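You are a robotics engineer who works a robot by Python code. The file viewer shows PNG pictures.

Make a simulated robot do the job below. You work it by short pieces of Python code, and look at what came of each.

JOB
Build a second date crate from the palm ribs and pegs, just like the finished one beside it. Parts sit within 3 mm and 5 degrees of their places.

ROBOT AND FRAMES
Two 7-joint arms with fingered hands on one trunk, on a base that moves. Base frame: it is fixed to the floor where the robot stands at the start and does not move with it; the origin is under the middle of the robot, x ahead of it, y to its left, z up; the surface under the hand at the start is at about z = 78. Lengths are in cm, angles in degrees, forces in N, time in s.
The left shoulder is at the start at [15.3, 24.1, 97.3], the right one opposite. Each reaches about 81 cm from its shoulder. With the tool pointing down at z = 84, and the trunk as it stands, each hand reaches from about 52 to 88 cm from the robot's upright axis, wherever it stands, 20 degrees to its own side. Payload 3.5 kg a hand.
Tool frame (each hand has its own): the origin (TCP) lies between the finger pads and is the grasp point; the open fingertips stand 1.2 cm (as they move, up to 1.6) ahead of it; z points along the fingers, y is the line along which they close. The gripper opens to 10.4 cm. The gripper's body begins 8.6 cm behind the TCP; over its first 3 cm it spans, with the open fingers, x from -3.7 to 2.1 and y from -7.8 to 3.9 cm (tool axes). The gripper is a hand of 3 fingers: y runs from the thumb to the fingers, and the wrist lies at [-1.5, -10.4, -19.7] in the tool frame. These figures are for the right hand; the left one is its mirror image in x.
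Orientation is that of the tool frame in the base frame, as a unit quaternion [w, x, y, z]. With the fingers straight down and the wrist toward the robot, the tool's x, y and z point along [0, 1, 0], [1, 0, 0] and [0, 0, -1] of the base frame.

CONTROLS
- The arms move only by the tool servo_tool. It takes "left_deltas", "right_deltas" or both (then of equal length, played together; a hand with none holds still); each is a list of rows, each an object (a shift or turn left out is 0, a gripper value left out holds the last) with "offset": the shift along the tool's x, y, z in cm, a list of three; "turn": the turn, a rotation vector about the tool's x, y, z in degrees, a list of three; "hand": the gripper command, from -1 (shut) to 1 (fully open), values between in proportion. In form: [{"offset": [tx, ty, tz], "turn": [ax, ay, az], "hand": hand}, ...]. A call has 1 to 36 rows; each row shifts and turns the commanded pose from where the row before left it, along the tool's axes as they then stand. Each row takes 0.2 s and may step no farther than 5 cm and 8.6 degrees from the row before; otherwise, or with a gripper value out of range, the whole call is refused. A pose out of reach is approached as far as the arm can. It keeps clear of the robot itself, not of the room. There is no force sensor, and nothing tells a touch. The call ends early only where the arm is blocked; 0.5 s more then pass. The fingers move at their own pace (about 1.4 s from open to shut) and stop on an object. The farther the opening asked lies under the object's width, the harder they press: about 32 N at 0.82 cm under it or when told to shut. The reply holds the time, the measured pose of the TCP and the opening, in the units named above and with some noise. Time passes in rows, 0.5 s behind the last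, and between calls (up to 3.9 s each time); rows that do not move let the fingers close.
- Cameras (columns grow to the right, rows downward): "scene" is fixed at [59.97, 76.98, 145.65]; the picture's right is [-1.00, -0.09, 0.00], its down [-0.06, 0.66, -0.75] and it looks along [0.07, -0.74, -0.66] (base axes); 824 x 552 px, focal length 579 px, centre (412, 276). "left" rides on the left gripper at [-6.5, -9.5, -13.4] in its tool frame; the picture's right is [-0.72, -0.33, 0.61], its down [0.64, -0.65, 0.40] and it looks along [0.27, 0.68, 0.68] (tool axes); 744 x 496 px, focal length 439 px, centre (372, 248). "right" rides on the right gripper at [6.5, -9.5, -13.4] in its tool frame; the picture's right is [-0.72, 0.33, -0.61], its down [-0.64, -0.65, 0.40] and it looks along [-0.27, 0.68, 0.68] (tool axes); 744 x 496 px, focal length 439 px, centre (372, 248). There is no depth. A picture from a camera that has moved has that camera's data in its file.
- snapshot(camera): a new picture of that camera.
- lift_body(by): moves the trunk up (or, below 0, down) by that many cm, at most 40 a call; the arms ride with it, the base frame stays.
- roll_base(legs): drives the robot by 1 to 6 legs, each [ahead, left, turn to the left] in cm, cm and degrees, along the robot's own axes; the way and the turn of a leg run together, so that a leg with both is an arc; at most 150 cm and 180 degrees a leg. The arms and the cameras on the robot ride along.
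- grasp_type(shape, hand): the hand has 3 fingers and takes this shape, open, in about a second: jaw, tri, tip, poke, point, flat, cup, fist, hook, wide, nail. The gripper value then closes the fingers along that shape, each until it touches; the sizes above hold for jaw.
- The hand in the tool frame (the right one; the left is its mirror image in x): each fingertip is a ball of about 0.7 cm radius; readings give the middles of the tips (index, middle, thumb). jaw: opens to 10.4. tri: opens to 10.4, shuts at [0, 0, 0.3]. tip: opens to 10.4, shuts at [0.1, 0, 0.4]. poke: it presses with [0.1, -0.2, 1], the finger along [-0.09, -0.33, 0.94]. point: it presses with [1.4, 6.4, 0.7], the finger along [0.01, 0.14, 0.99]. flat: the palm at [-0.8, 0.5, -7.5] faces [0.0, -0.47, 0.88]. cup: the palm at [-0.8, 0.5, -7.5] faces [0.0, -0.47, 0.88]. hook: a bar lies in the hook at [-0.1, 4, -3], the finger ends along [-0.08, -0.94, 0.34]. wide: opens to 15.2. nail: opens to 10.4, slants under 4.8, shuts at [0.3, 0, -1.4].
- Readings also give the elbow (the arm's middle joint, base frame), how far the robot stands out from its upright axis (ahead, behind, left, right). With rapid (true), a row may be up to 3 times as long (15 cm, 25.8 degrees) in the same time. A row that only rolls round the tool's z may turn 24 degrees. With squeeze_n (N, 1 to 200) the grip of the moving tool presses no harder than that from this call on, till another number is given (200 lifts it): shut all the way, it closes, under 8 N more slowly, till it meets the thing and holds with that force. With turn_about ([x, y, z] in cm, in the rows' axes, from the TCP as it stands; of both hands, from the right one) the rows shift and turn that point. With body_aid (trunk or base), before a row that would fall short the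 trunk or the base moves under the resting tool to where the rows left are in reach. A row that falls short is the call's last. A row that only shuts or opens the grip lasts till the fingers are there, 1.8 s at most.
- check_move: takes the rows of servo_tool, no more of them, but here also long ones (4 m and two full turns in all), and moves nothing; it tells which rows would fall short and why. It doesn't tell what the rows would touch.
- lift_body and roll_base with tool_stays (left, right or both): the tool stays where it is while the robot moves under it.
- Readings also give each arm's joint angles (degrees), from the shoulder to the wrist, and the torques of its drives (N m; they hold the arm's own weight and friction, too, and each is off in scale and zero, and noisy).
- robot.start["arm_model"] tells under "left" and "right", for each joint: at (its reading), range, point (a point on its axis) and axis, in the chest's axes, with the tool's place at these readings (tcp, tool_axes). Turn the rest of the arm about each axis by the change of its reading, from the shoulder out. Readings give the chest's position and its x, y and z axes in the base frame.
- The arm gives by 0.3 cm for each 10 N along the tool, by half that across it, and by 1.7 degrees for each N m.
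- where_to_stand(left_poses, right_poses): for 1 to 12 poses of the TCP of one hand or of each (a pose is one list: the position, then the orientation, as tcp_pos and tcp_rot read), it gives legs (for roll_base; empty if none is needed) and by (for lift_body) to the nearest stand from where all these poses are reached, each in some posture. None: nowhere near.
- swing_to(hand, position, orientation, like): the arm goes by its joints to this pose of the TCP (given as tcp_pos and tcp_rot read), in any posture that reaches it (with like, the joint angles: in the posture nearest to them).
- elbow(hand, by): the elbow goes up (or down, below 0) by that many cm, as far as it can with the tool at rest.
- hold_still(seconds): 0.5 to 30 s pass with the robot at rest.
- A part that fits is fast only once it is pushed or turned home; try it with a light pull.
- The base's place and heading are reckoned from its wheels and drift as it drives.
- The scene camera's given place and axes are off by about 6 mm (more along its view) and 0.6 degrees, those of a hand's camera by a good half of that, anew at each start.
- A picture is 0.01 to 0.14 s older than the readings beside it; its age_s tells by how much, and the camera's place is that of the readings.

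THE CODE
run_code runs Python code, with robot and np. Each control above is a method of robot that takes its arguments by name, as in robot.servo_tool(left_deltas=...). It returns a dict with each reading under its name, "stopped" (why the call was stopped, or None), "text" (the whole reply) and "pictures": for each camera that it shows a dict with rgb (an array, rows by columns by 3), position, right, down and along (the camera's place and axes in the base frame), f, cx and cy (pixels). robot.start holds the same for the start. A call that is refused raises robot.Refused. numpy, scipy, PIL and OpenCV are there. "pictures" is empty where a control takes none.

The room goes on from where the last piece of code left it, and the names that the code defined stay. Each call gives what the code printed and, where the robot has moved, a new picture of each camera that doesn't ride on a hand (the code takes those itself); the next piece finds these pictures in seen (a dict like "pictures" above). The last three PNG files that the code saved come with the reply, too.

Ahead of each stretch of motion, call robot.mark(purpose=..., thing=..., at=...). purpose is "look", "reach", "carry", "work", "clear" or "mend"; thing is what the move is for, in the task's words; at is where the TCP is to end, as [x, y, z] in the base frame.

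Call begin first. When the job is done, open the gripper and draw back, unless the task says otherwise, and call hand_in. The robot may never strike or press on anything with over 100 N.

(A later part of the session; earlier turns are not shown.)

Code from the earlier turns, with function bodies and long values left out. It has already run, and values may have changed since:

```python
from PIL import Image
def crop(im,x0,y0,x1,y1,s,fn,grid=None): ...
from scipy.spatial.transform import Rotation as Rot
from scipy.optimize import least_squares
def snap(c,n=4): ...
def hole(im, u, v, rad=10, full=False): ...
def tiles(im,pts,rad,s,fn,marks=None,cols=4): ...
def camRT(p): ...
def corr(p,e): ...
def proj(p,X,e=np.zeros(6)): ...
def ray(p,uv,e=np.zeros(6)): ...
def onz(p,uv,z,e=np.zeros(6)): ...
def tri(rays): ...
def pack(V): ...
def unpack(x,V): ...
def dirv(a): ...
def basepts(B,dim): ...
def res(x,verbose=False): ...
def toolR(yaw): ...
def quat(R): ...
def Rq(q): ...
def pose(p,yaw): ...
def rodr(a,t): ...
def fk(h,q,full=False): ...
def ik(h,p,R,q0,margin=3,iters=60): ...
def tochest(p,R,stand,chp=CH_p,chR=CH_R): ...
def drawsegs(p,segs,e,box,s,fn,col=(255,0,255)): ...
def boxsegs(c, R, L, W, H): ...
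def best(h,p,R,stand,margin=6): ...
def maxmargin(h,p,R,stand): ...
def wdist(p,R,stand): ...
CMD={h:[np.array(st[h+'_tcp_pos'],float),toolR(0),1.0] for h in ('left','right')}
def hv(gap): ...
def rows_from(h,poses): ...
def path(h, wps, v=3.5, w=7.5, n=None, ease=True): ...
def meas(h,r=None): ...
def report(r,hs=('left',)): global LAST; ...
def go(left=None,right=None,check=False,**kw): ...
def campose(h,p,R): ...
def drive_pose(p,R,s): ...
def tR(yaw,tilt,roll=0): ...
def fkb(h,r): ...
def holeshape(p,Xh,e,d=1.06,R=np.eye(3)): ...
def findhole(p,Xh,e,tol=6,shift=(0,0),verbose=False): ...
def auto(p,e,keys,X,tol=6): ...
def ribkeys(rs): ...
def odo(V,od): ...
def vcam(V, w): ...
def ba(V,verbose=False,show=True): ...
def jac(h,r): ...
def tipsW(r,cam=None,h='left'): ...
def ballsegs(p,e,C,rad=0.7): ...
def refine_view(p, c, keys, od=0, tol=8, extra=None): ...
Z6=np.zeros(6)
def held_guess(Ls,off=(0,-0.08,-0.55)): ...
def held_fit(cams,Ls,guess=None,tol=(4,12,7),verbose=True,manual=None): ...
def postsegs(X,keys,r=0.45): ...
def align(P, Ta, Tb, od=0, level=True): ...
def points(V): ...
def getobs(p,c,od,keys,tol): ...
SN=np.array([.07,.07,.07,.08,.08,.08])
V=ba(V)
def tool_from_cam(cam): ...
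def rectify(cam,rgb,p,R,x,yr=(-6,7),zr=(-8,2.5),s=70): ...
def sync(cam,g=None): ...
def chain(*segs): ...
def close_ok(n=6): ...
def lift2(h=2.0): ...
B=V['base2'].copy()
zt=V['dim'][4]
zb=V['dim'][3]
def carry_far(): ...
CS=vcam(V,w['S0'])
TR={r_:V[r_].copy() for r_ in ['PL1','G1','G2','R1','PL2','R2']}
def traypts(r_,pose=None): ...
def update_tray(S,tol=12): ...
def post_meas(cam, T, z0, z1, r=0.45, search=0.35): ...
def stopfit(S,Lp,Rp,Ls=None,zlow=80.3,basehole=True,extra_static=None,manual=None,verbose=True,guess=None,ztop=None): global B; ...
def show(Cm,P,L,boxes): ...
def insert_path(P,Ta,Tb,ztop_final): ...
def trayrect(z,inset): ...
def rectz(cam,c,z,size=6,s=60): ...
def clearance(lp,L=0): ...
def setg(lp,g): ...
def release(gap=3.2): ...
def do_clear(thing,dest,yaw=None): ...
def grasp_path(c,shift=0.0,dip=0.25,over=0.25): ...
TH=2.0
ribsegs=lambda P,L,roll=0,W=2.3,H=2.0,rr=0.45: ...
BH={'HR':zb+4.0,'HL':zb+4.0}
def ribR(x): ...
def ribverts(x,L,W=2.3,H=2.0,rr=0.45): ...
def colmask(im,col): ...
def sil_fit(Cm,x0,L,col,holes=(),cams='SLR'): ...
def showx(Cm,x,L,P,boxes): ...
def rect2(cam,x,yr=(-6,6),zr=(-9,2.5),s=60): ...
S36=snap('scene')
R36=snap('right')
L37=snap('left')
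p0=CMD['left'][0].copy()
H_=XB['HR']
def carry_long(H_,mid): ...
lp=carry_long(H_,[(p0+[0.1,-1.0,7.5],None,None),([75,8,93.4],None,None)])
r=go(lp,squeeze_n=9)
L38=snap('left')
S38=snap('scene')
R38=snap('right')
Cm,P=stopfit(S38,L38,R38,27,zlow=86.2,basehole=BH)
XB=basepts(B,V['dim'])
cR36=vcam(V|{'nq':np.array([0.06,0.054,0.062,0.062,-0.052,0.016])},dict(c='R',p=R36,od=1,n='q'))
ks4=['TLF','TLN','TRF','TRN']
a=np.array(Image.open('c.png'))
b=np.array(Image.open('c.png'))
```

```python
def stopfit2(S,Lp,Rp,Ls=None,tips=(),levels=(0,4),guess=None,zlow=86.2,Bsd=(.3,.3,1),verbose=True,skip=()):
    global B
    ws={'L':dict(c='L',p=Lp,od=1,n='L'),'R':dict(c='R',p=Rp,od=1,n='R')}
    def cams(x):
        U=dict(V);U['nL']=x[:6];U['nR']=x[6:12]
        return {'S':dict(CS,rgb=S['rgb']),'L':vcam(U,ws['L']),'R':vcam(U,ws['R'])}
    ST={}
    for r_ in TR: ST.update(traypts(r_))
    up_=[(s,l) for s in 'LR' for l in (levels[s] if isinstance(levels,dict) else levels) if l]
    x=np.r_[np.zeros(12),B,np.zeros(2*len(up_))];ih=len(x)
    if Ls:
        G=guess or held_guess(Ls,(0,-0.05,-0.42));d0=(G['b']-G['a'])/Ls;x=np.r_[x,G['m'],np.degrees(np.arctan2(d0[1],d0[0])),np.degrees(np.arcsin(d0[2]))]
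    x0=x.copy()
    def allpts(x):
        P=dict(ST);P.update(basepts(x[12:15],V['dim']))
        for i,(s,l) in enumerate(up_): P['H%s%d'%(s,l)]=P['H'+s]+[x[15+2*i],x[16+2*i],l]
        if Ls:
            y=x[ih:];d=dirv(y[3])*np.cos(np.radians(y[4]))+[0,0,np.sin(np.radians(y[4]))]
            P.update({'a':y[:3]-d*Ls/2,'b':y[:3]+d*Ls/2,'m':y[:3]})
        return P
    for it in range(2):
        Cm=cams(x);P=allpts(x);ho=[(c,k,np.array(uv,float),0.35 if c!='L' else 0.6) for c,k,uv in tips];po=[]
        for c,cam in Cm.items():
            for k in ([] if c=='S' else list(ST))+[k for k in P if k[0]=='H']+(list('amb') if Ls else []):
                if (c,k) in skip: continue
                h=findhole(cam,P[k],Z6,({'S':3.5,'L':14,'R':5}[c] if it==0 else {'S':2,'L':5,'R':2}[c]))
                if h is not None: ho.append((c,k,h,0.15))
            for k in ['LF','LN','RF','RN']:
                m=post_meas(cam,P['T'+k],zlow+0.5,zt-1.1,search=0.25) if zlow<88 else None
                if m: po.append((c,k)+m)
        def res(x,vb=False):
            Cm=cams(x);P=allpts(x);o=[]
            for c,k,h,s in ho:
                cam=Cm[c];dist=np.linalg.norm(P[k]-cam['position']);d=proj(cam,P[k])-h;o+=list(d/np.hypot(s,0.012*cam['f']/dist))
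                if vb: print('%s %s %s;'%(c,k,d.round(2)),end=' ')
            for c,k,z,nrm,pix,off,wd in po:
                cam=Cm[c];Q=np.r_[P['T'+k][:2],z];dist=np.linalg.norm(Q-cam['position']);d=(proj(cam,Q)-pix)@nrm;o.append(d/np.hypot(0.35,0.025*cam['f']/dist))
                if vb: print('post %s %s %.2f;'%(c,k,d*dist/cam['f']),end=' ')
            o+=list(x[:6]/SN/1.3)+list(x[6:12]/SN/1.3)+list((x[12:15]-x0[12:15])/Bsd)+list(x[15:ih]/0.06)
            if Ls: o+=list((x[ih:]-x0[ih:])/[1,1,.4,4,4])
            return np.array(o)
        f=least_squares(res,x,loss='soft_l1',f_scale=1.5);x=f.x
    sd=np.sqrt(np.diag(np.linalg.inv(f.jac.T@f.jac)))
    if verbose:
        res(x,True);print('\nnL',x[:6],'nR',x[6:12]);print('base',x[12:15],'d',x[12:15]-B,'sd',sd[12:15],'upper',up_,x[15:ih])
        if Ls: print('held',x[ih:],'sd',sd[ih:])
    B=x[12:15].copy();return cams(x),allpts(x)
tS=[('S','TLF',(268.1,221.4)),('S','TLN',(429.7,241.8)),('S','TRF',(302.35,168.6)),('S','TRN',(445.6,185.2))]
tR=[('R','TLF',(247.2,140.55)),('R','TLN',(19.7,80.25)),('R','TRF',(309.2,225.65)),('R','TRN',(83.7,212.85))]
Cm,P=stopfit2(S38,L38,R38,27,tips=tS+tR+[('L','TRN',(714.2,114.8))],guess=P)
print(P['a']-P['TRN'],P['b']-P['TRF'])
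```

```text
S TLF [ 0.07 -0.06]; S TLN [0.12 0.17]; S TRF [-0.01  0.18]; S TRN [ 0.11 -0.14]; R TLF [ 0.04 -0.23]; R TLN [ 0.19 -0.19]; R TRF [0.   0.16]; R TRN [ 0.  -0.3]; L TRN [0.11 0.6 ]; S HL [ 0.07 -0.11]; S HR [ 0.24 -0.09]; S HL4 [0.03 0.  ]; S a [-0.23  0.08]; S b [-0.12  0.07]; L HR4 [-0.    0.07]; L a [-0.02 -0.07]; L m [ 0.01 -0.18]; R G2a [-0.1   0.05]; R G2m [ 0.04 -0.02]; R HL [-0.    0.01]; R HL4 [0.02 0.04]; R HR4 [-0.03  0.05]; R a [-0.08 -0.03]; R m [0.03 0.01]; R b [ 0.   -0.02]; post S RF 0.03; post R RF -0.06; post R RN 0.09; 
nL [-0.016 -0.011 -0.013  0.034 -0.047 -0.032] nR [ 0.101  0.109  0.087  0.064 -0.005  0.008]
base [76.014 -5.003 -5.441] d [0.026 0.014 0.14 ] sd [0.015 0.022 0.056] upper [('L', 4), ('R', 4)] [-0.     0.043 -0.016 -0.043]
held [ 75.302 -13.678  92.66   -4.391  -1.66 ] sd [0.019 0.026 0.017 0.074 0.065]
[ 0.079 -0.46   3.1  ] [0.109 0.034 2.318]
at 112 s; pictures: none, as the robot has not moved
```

```python
def engage(P,Ta,Tb,depth=0.25):
    pn,Rn=align(P,Ta,Tb)
    print('corr',pn-CMD['left'][0],np.degrees(Rot.from_matrix(Rn@CMD['left'][1].T).as_rotvec()))
    gap=P['m'][2]-TH-zt
    return [(pn-[0,0,d],Rn,-1.0) for d in (0.05,gap*0.4,gap*0.85,gap+depth)]
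sync(Cm['L'])
r=go(engage(P,P['TRN'],P['TRF']))
L39=snap('left');S39=snap('scene');R39=snap('right')
Cm,P=stopfit2(S39,L39,R39,27,tips=tS+tR,Bsd=(.03,.03,.08))
print(P['a']-P['TRN'],P['b']-P['TRF'])
xg=sil_fit(Cm,[*(P['m']-[0,0,1]),B[2],0,0],30,'green',holes=[(c_,k,proj(Cm[c_],P[kk])) for c_ in 'LR' for k,kk in ((-13.5,'a'),(0,'m'))])
show(Cm,P,30,{'L':((150,0,744,496),2),'R':((30,160,350,330),4)})
```

```text
sync dp [ 0.078 -0.183 -0.103] dr [ 0.38  -0.185  0.313]
corr [-0.081  0.214 -0.004] [-0.157 -1.652 -1.049]
t 113.3 stopped None chest [26.01, -0.54, 97.96]
left pos [ 75.21 -13.66  91.4 ] cmd [ 75.095 -13.403  91.285] rot err(base) [-0.08  -0.001 -0.411] gap 1.77
  tips [[-0.5, 1.68, 0.42], [0.96, 1.65, 0.35], [-0.01, -1.77, 0.34]] q [122.8, 10.3, -80.0, 59.0, 112.7, -74.6, -35.6] tau [20.76, 0.28, 6.26, -0.52, 0.53, 0.36, 0.01] elbow [62.33, 18.82, 103.39]
S TLF [-0.01 -0.03]; S TLN [0.07 0.17]; S TRF [-0.1  0.2]; S TRN [ 0.03 -0.14]; R TLF [ 0.  -0.2]; R TLN [ 0.16 -0.08]; R TRF [-0.01  0.19]; R TRN [ 0.04 -0.18]; S HL [ 0.01 -0.1 ]; S HR [ 0.17 -0.08]; S HL4 [-0.01 -0.02]; S a [-0.06  0.05]; S b [-0.    0.03]; L HR4 [0.06 0.06]; L a [0.   0.04]; L m [-0.04 -0.16]; R G2a [-0.01  0.05]; R G2m [ 0.   -0.03]; R HL [-0.01  0.01]; R HL4 [-0.01  0.04]; R HR4 [0.03 0.04]; R a [-0.03 -0.05]; R m [0.12 0.06]; R b [-0.11 -0.06]; post S RF 0.01; post R RF -0.04; post R RN 0.00; 
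nL [-0.078 -0.022 -0.039  0.032  0.003 -0.032] nR [0.106 0.113 0.092 0.068 0.004 0.007]
base [76.025 -4.999 -5.422] d [0.012 0.005 0.019] sd [0.013 0.018 0.047] upper [('L', 4), ('R', 4)] [-0.003  0.034 -0.021 -0.038]
held [ 75.214 -13.438  91.715  -5.713  -0.05 ] sd [0.017 0.024 0.017 0.073 0.067]
[-0.001  0.091  1.776] [-0.015 -0.046  1.753]
sil [ 75.287 -13.44   90.704  -5.571  -0.084 -12.795] {'S': (72, np.float64(0.42)), 'L': (239, np.float64(1.11)), 'R': (335, np.float64(0.66))}
at 113 s; pictures: scene, a.png, b.png
```

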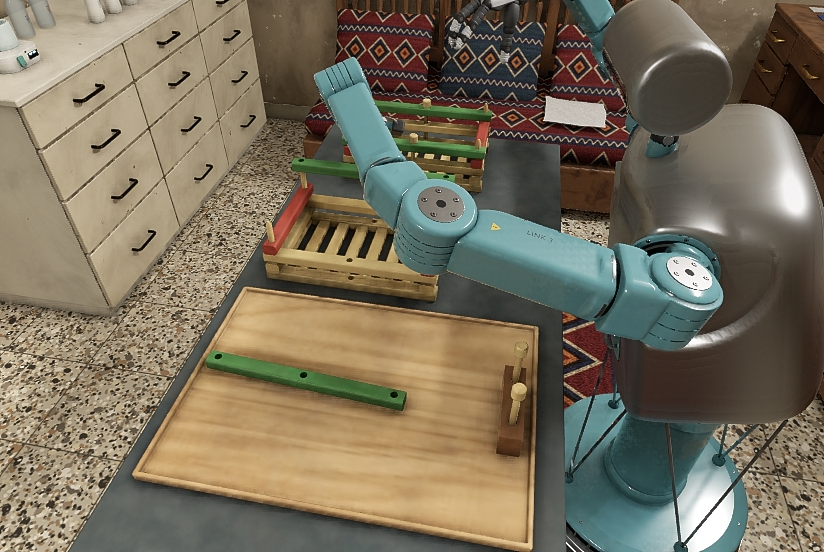

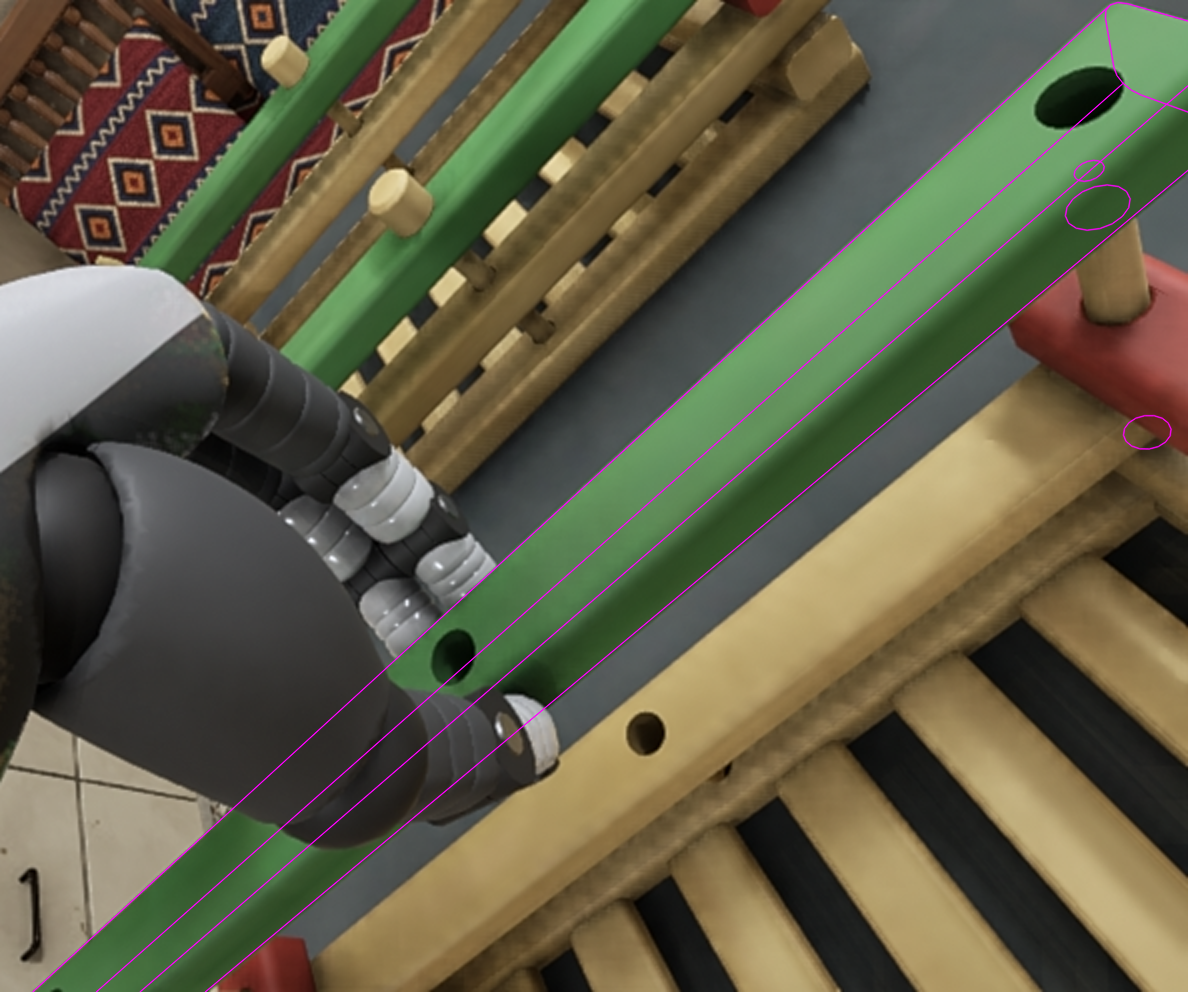

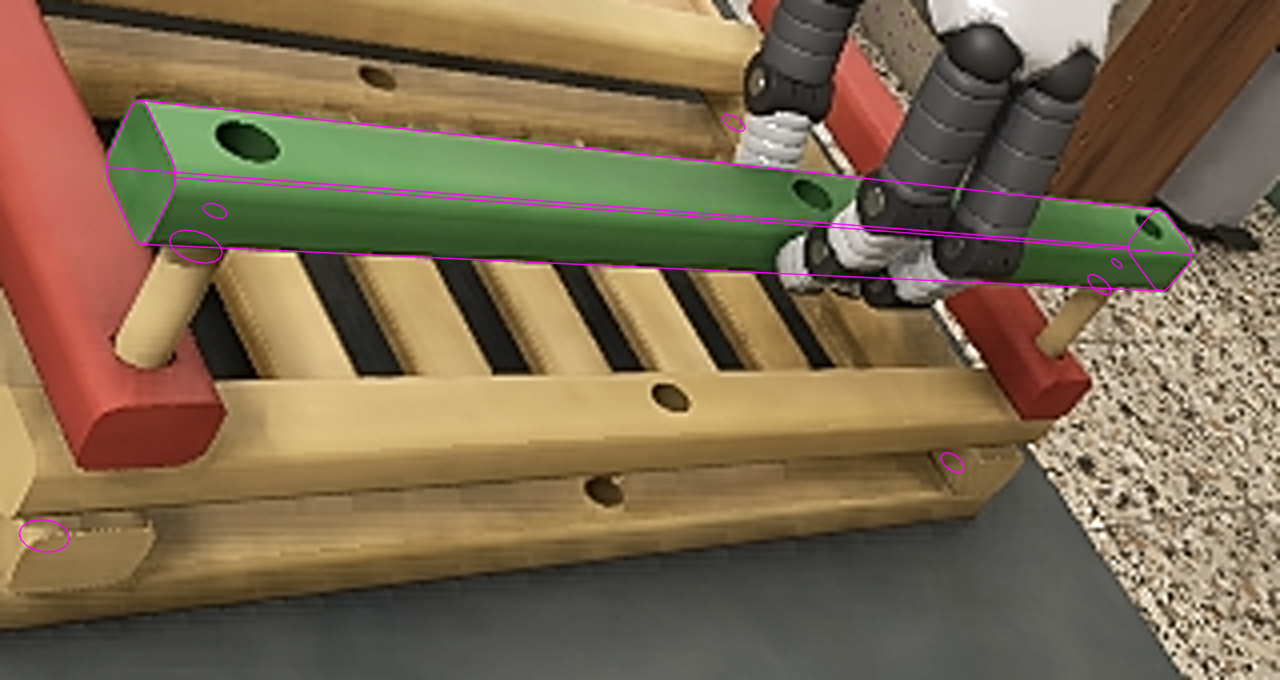

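```python
def seat(P,Ta,Tb,ztop_final):
    pn,Rn=align(P,Ta,Tb)
    print('corr',pn-CMD['left'][0],np.degrees(Rot.from_matrix(Rn@CMD['left'][1].T).as_rotvec()))
    D=P['m'][2]-ztop_final
    return [(pn-[0,0,D*t],Rn,-1.0) for t in (0.05,0.17,0.33,0.55,0.78,0.94,1.0)]
sync(Cm['L'])
r=go(seat(P,P['TRN'],P['TRF'],zb+4*TH-0.08))
L40=snap('left');S40=snap('scene');R40=snap('right')
Image.fromarray(L40['rgb']).save('l.png');crop(R40['rgb'],0,130,350,330,4,'r.png')
```

```text
sync dp [-0.003  0.036  0.025] dr [-0.045 -0.09  -0.184]
corr [ 0.008 -0.023 -0.   ] [-0.005 -0.05   0.291]
t 115.0 stopped None chest [25.99, -0.56, 97.97]
left pos [ 75.12 -13.48  87.65] cmd [ 75.101 -13.39   87.472] rot err(base) [-0.154  0.144  0.052] gap 1.88
  tips [[-0.5, 1.68, 0.42], [1.11, 1.76, 0.33], [-0.01, -1.77, 0.34]] q [118.7, 12.3, -80.8, 63.7, 109.8, -70.7, -34.4] tau [20.12, 1.6, 5.55, -0.29, 0.11, 0.03, 0.0] elbow [62.74, 20.03, 101.16]
at 115 s; pictures: scene, l.png, r.png
```

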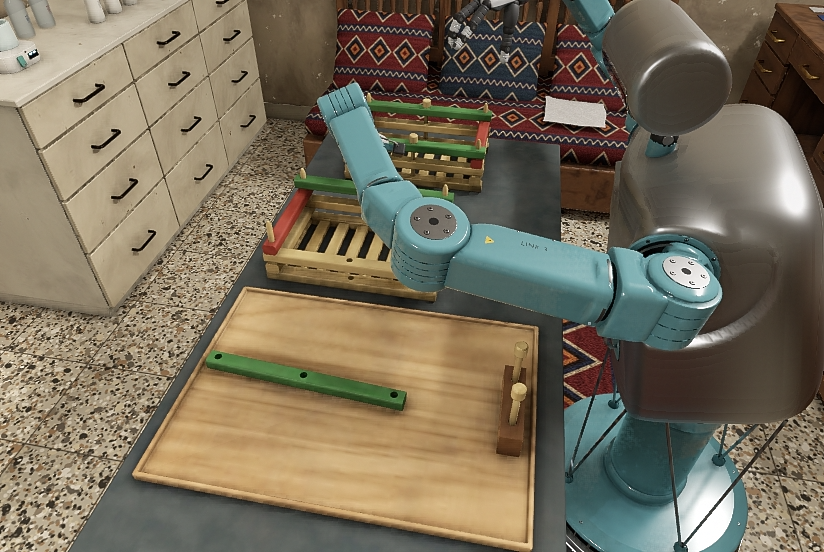

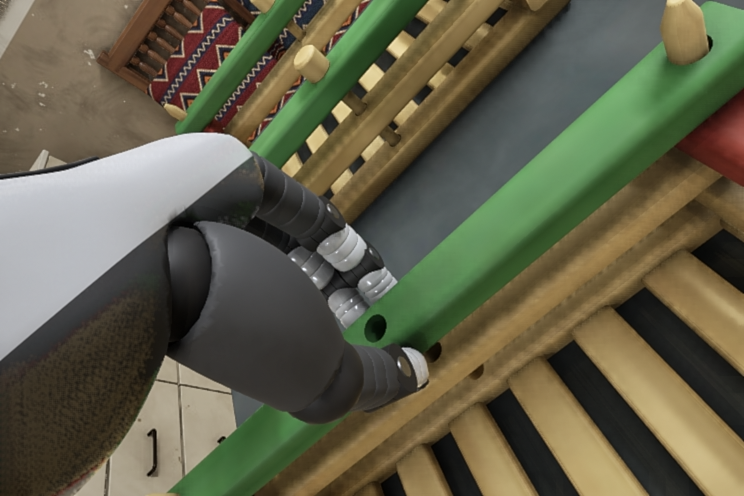

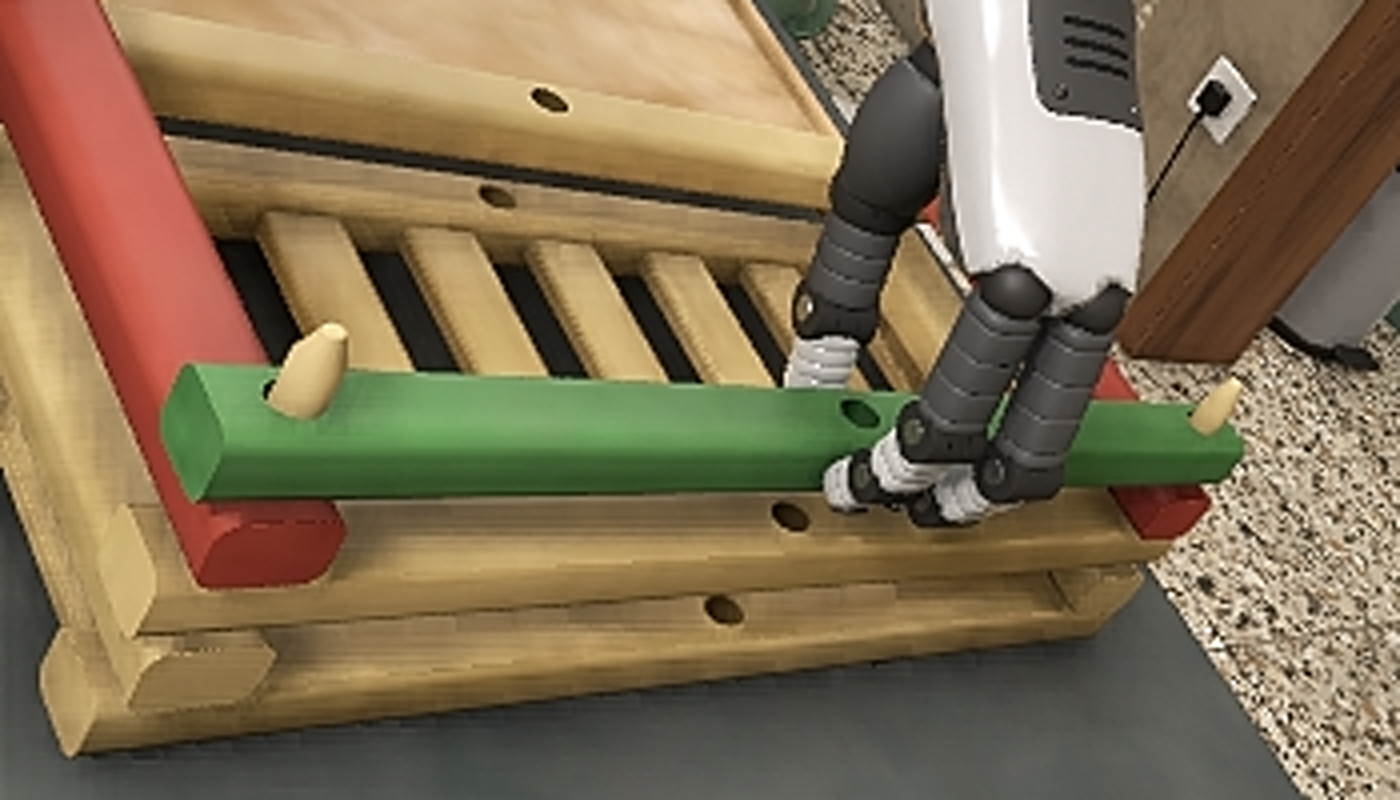

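```python
p0=CMD['left'][0].copy()
do_clear('first green palm rib',p0+[0,0.8,4.5])
c=TR['G2']
robot.mark(purpose='reach',thing='second green palm rib',at=[float(c[0]),float(c[1]),80.1])
lp=path('left',[([76.5,2,92.3],None,None),([79,19.5,88.5],c[2]-89.5,None),([c[0]-0.1,c[1],83.5],c[2]-90,None)],v=4.2,w=8)
clearance(lp);print(np.array([a[0] for a in lp]).round(1).tolist());r=go(lp)
L41=snap('left');S41=snap('scene');R41=snap('right')
Image.fromarray(L41['rgb']).save('l.png')
Cm,P=stopfit2(S41,L41,R41,None,tips=[],levels={'L':(4,),'R':(4,8)},Bsd=(.1,.1,.15));print(tool_from_cam(Cm['L']))
tiles(R41['rgb'],[proj(Cm['R'],P[k]) for k in ks4],10,16,'a.png')
tiles(S41['rgb'],[proj(CS,P[k]) for k in ks4],8,20,'b.png')
```

```text
3 rows; clearance 11.6RF 11.6RF 11.6RF
t 116.9 stopped None chest [25.86, -0.45, 98.33]
left pos [ 75.17 -12.67  92.03] cmd [ 75.101 -12.59   91.972] rot err(base) [-0.04   0.138  0.054] gap 3.42
  tips [[-0.65, 2.57, 0.38], [1.06, 2.39, 0.43], [0.02, -2.63, 0.29]] q [122.5, 11.7, -79.0, 60.3, 112.1, -75.3, -34.9] tau [21.65, -0.06, 6.11, -0.45, 0.46, 0.29, 0.0] elbow [62.12, 19.5, 103.88]
12 rows; clearance 11.5RN 11.5RN 12.2RN 12.3LN 11.6LF 11.4LF 11.4LF 12.3LF 13.7LF 15.7LF 17.8LF 19.1LF
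[[75.2, -10.8, 92.1], [75.5, -7.3, 92.2], [75.9, -3.3, 92.3], [76.3, 0.5, 92.3], [76.8, 4.4, 92.2], [77.4, 8.4, 91.7], [78.0, 12.3, 90.8], [78.6, 16.1, 89.7], [79.0, 19.6, 88.5], [79.4, 22.8, 86.4], [79.5, 24.8, 84.4], [79.6, 25.7, 83.5]]
t 119.7 stopped None chest [25.88, -0.54, 98.14]
left pos [79.58 25.67 83.54] cmd [79.62  25.695 83.5  ] rot err(base) [-0.009 -0.114  0.057] gap 3.42
  tips [[-0.65, 2.57, 0.38], [1.06, 2.39, 0.43], [0.02, -2.63, 0.29]] q [109.9, 57.4, -74.6, 65.3, 119.5, -93.5, -74.4] tau [16.6, 0.06, 5.83, 0.52, 0.65, 0.06, 0.04] elbow [55.96, 41.91, 97.26]
S HL [-0.04 -0.01]; S HR [ 0.08 -0.05]; S HL4 [-0.   -0.05]; S HR8 [-0.01 -0.17]; L G2b [0.07 0.06]; L G2m [-0.01 -0.1 ]; L HL [-0.12  0.11]; L HR [-0.13 -0.13]; L HL4 [ 0.11 -0.  ]; L HR4 [0.09 0.06]; R G2a [-0.03  0.08]; R G2m [0.04 0.04]; R HL [-0.15 -0.16]; R HL4 [ 0.07 -0.02]; R HR4 [-0.02 -0.  ]; R HR8 [-0.01 -0.04]; post S LN 0.06; post S RF 0.02; post S RN -0.04; post R LF -0.01; post R RF 0.03; post R RN 0.03; 
nL [-0.009  0.086 -0.092 -0.003 -0.036 -0.014] nR [ 0.071  0.101  0.084  0.061 -0.015 -0.006]
base [76.01  -4.977 -5.502] d [-0.015  0.021 -0.08 ] sd [0.015 0.022 0.058] upper [('L', 4), ('R', 4), ('R', 8)] [ 0.008  0.016  0.013 -0.049 -0.004  0.015]
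(array([79.505, 25.844, 83.504]), array([[ 0.989, -0.15 ,  0.003],
       [-0.15 , -0.989,  0.   ],
       [ 0.003, -0.001, -1.   ]]))
at 120 s; pictures: scene, l.png, a.png, b.png
```

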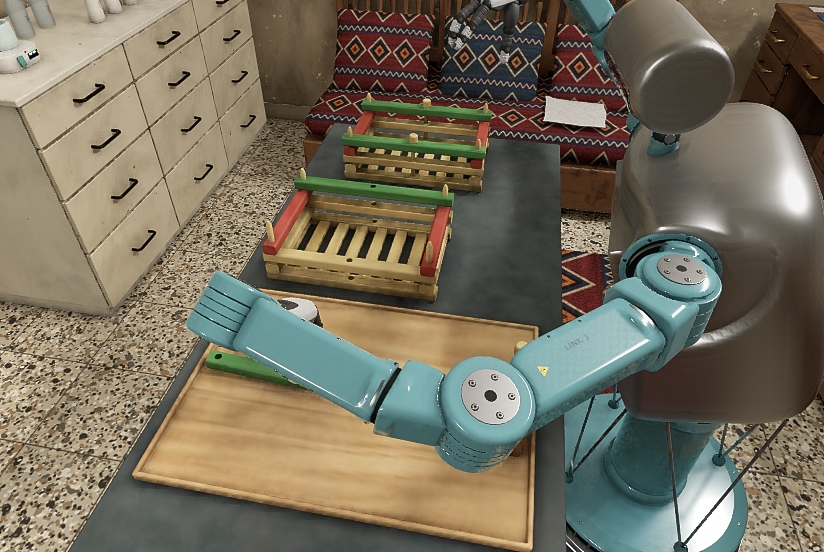

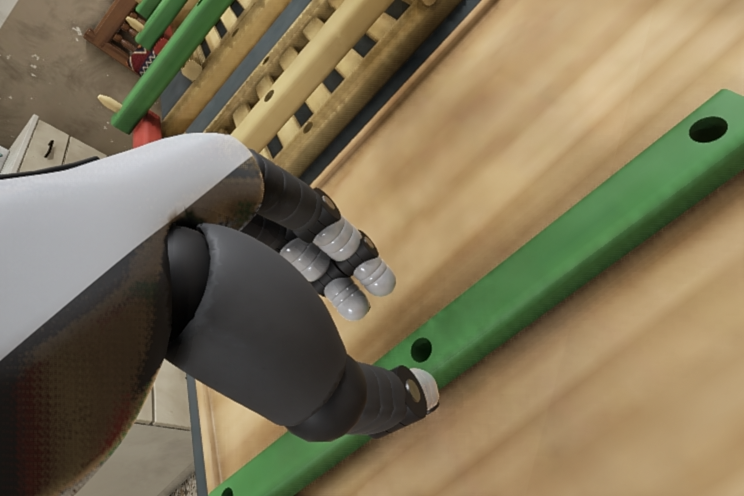

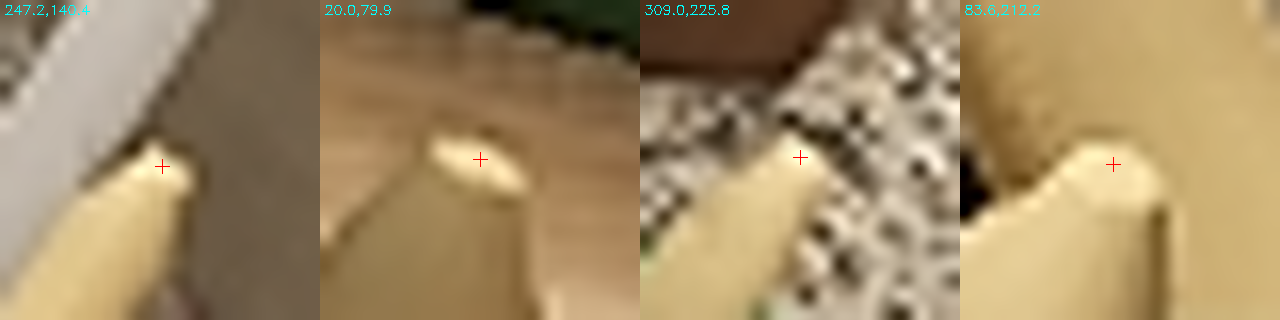

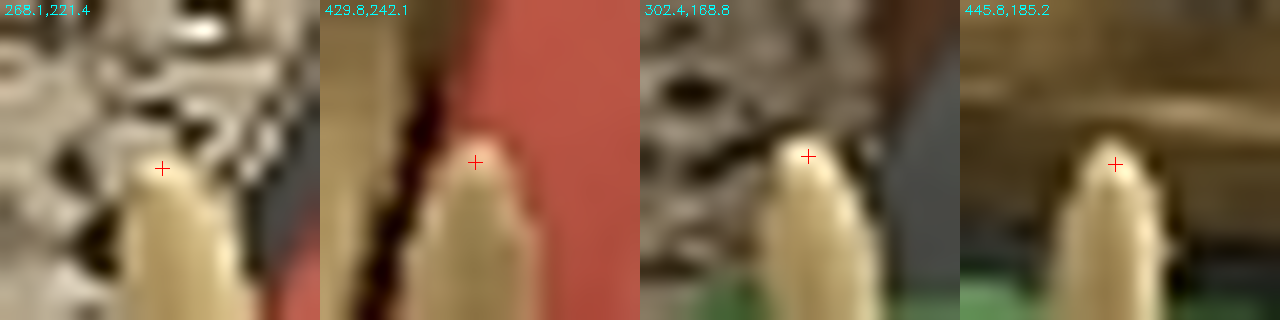

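```python
sync(Cm['L'])
lp=grasp_path(TR['G2']);lp[-1]=(lp[-1][0]-[0,0,0.05],lp[-1][1],lp[-1][2])
r=go(lp,squeeze_n=6)
ok=False
if r['left_tcp_pos'][2]-CMD['left'][0][2]<0.33: ok=close_ok()
if ok:
    XB=basepts(B,V['dim']);p0=CMD['left'][0].copy();H_=XB['HL']
    lp=carry_long(H_,[(p0+[-0.5,-3.0,7],None,None),([77.5,11,93.2],B[2]-91,None)])
    clearance(lp,30)
    robot.mark(purpose='carry',thing='second green palm rib',at=[float(H_[0]),float(H_[1]),87.5])
    r=go(lp,squeeze_n=9);TR.pop('G2')
    L42=snap('left');S42=snap('scene');R42=snap('right')
    LV={'L':(4,),'R':(4,8)}
    Cm,P=stopfit2(S42,L42,R42,27,tips=tS+tR,levels=LV,Bsd=(.03,.03,.08))
    print(P['a']-P['TLN'],P['b']-P['TLF'])
    show(Cm,P,30,{'L':((150,0,744,496),2),'R':((0,30,300,230),4),'S':((240,170,470,300),5)})
```

```text
sync dp [-0.115  0.149  0.004] dr [ 0.007 -0.197  0.26 ]
t 121.0 stopped None chest [25.88, -0.54, 98.13]
left pos [79.79 25.42 79.99] cmd [79.621 25.711 80.037] rot err(base) [-0.079  0.466 -0.4  ] gap 3.42
  tips [[-0.65, 2.57, 0.38], [1.06, 2.39, 0.43], [0.02, -2.63, 0.29]] q [105.5, 57.0, -74.5, 65.1, 119.0, -90.7, -77.1] tau [16.14, 1.48, 6.03, 0.74, 0.76, 0.14, -0.02] elbow [56.18, 42.0, 96.05]
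t 122.1 stopped None chest [25.89, -0.53, 98.13]
left pos [79.79 25.44 79.98] cmd [79.621 25.711 80.037] rot err(base) [-0.079  0.466 -0.4  ] gap 2.04
  tips [[-0.55, 1.71, 0.44], [1.05, 1.73, 0.37], [0.03, -1.82, 0.37]] q [105.5, 57.1, -74.5, 65.1, 119.0, -90.7, -77.1] tau [16.37, 1.11, 6.1, 0.57, 0.87, 0.12, 0.0] elbow [56.18, 42.0, 96.05]
grip ok True
16 rows; clearance 13.8peg2 13.8peg2 13.8peg2 13.5peg1 13.3peg1 13.2peg1 12.0LF 9.5LF 7.1LF 4.9LF 3.2LF 2.7LF 2.6LF 1.8LN 1.2LN 1.0LN
t 125.8 stopped None chest [25.78, -0.42, 98.4]
left pos [76.98  3.27 92.32] cmd [76.725  3.484 92.351] rot err(base) [ 0.012  0.229 -0.55 ] gap 1.82
  tips [[-0.55, 1.71, 0.44], [1.14, 1.7, 0.4], [0.07, -1.72, 0.38]] q [119.7, 35.3, -74.7, 73.4, 116.5, -83.8, -41.6] tau [20.09, -0.66, 6.26, -0.31, 0.56, 0.29, 0.04] elbow [61.23, 31.99, 102.09]
S TLF [ 0.01 -0.07]; S TLN [0.03 0.26]; S TRF [0.02 0.18]; S TRN [ 0.12 -0.06]; R TLF [-0.09 -0.26]; R TLN [ 0.07 -0.18]; R TRF [-0.14  0.04]; R TRN [-0.19 -0.48]; S a [ 0.02 -0.11]; S b [0.03 0.05]; L HR [ 0.   -0.02]; L HL4 [0.09 0.01]; L HR4 [-0.04 -0.  ]; L HR8 [-0.07 -0.01]; L a [0.1  0.15]; L m [-0.06 -0.17]; R HL [-0.11  0.01]; R HL4 [0.05 0.08]; R HR8 [-0.03  0.01]; R a [0.06 0.01]; R b [-0.05 -0.04]; post S RN -0.06; post R LF 0.06; post R RF 0.03; post R RN 0.05; 
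nL [-0.063  0.071 -0.026 -0.058 -0.041 -0.058] nR [ 0.088  0.091  0.083  0.099  0.016 -0.034]
base [76.017 -4.991 -5.495] d [ 0.007 -0.014  0.007] sd [0.017 0.024 0.056] upper [('L', 4), ('R', 4), ('R', 8)] [ 0.005  0.012 -0.023  0.017 -0.015  0.014]
held [76.828  3.395 92.894 -5.729 -1.035] sd [0.016 0.026 0.017 0.084 0.069]
[ 0.005 -0.021  3.187] [-0.01  -0.13   2.699]
at 126 s; pictures: scene, a.png, b.png, c.png
```

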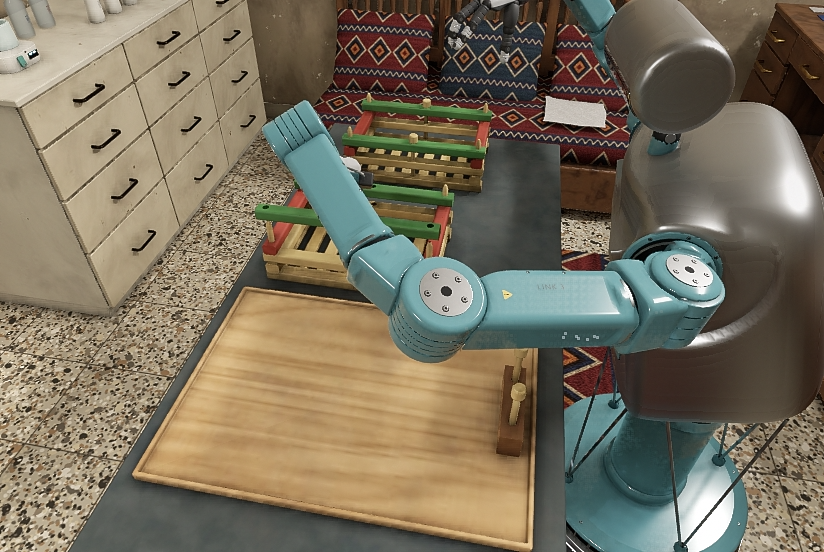

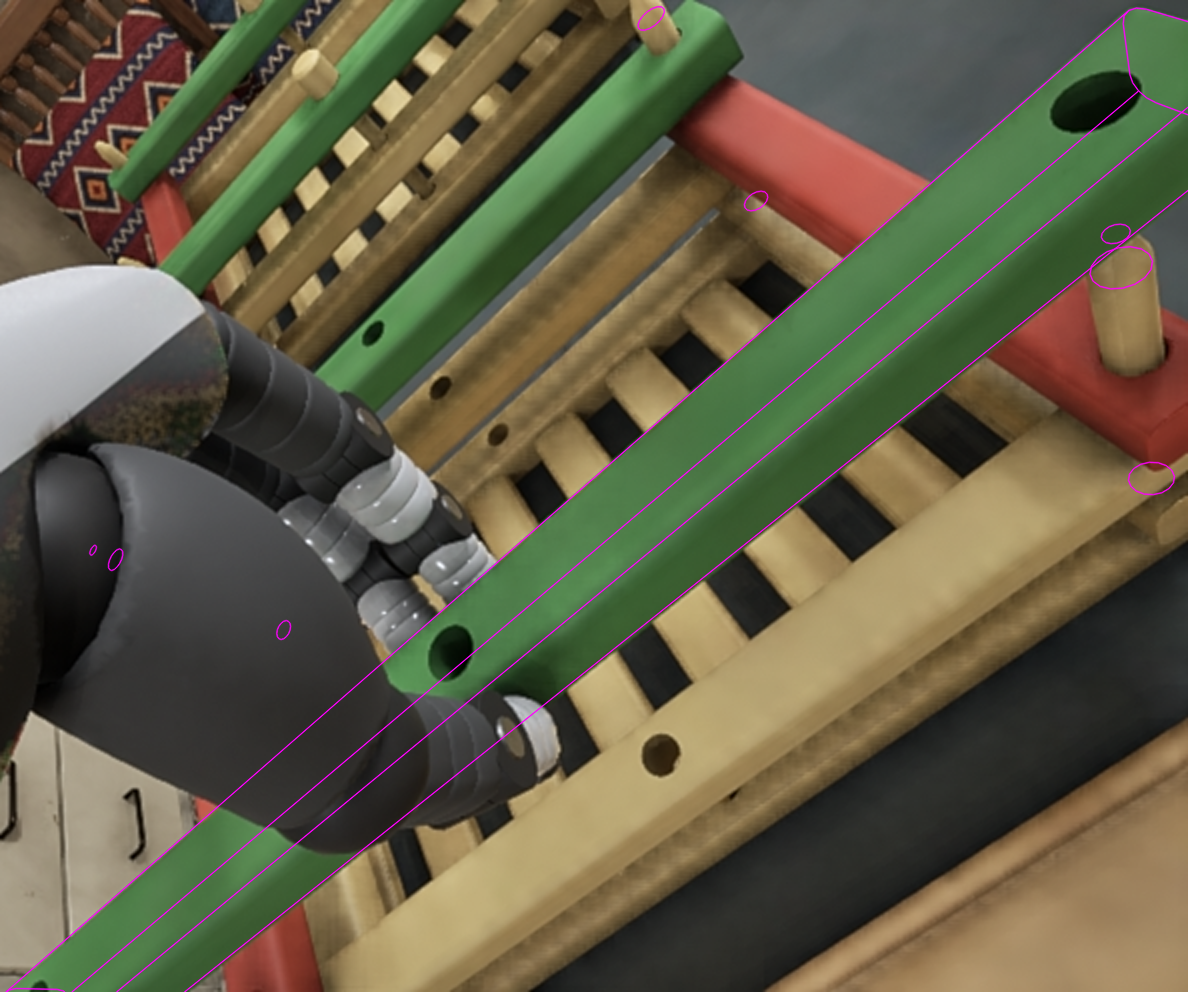

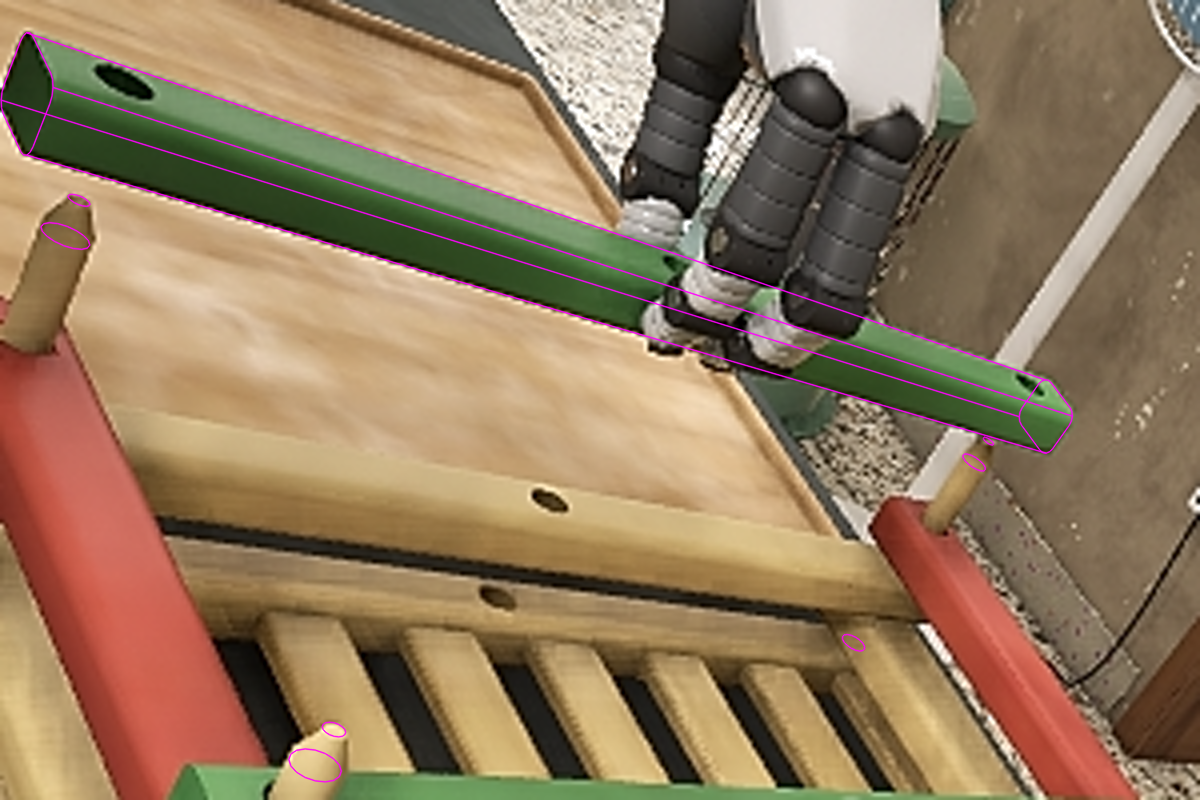

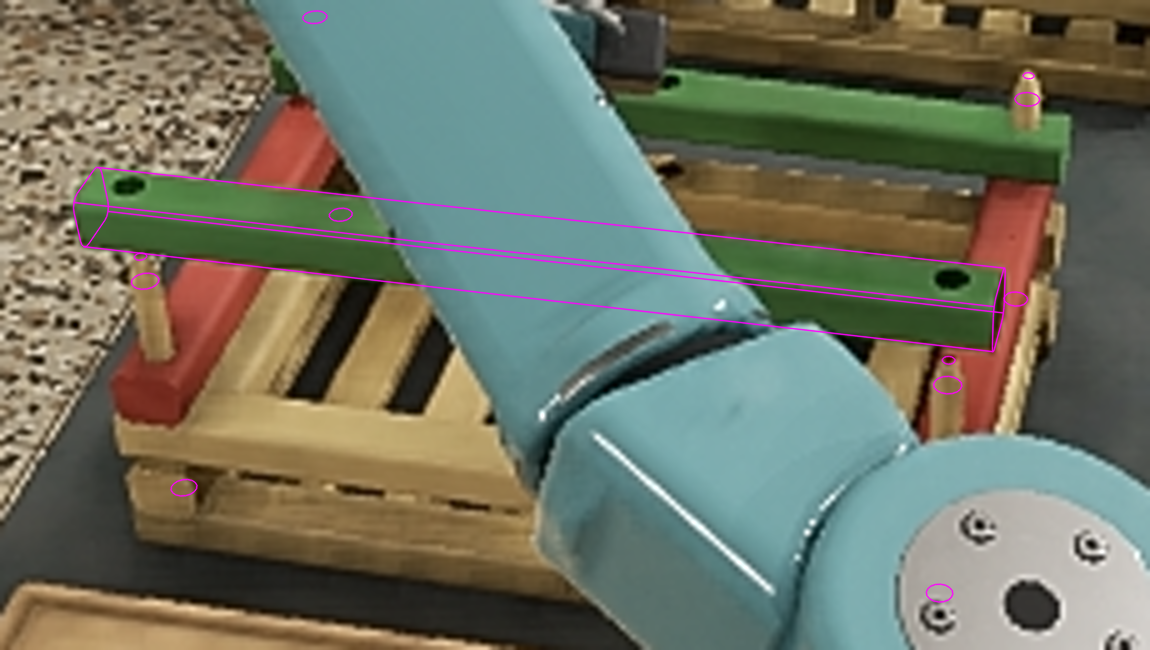

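```python
sync(Cm['L'])
r=go(engage(P,P['TLN'],P['TLF']))
L43=snap('left');S43=snap('scene');R43=snap('right')
Cm,P=stopfit2(S43,L43,R43,27,tips=tS+tR,levels=LV,Bsd=(.03,.03,.08))
ea,eb=P['a']-P['TLN'],P['b']-P['TLF'];print(ea,eb)
if max(np.hypot(*ea[:2]),np.hypot(*eb[:2]))<0.17 and abs(ea[2]-eb[2])<0.25:
    sync(Cm['L'])
    r=go(seat(P,P['TLN'],P['TLF'],zb+4*TH-0.08))
L44=snap('left');S44=snap('scene');R44=snap('right')
Image.fromarray(L44['rgb']).save('l.png');crop(R44['rgb'],0,40,350,330,4,'r.png')
```

```text
sync dp [ 0.042 -0.06  -0.055] dr [ 0.028  0.342 -0.351]
corr [ 0.013  0.074 -0.001] [-0.099 -1.03   0.234]
t 127.1 stopped None chest [25.78, -0.44, 98.49]
left pos [76.85  3.34 91.2 ] cmd [76.78   3.498 91.102] rot err(base) [-0.312  0.021  0.143] gap 1.84
  tips [[-0.55, 1.71, 0.44], [1.14, 1.7, 0.4], [0.02, -1.82, 0.3]] q [118.9, 36.9, -76.3, 76.2, 116.2, -80.6, -41.7] tau [19.03, -0.5, 6.75, -0.19, 0.58, 0.36, 0.03] elbow [60.92, 32.71, 101.8]
S TLF [ 0.11 -0.08]; S TLN [0.14 0.22]; S TRF [0.09 0.18]; S TRN [ 0.2  -0.09]; R TLF [ 0.1  -0.38]; R TLN [ 0.31 -0.28]; R TRF [ 0.03 -0.03]; R TRN [ 0.06 -0.5 ]; S a [-0.08 -0.15]; S b [-0.08 -0.02]; L HR [-0.02 -0.  ]; L HL4 [0.08 0.03]; L HR4 [-0.17 -0.06]; L HR8 [0.04 0.03]; L a [0.06 0.07]; L m [ 0.03 -0.09]; R HL [-0.1   0.03]; R HL4 [0.03 0.11]; R HR4 [-0.1 -0.1]; R HR8 [0.   0.06]; R a [-0.03  0.02]; R b [-0.04  0.01]; post S RN -0.03; post R LF 0.04; post R RF 0.03; post R RN 0.03; 
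nL [-0.106  0.109 -0.009 -0.072 -0.02  -0.002] nR [ 0.081  0.098  0.114  0.077  0.01  -0.027]
base [76.003 -4.998 -5.481] d [-0.014 -0.007  0.014] sd [0.017 0.024 0.055] upper [('L', 4), ('R', 4), ('R', 8)] [ 0.006  0.011  0.008 -0.025  0.003  0.019]
held [76.823  3.437 91.773 -5.591  0.288] sd [0.017 0.027 0.017 0.084 0.07 ]
[ 0.011 -0.001  1.755] [ 0.005 -0.052  1.89 ]
sync dp [-0.025 -0.057  0.075] dr [-0.243  0.057  0.291]
corr [-0.011  0.027  0.   ] [0.027 0.286 0.11 ]
t 128.8 stopped None chest [25.77, -0.44, 98.5]
left pos [76.87  3.36 87.33] cmd [76.744  3.468 87.281] rot err(base) [-0.097 -0.322 -0.143] gap 1.84
  tips [[-0.55, 1.71, 0.44], [1.14, 1.7, 0.4], [0.02, -1.82, 0.3]] q [114.4, 38.4, -76.5, 79.3, 113.9, -77.0, -42.5] tau [18.17, 0.02, 6.27, -0.03, 0.51, 0.24, -0.01] elbow [60.79, 33.47, 99.88]
at 129 s; pictures: scene, l.png, r.png
```

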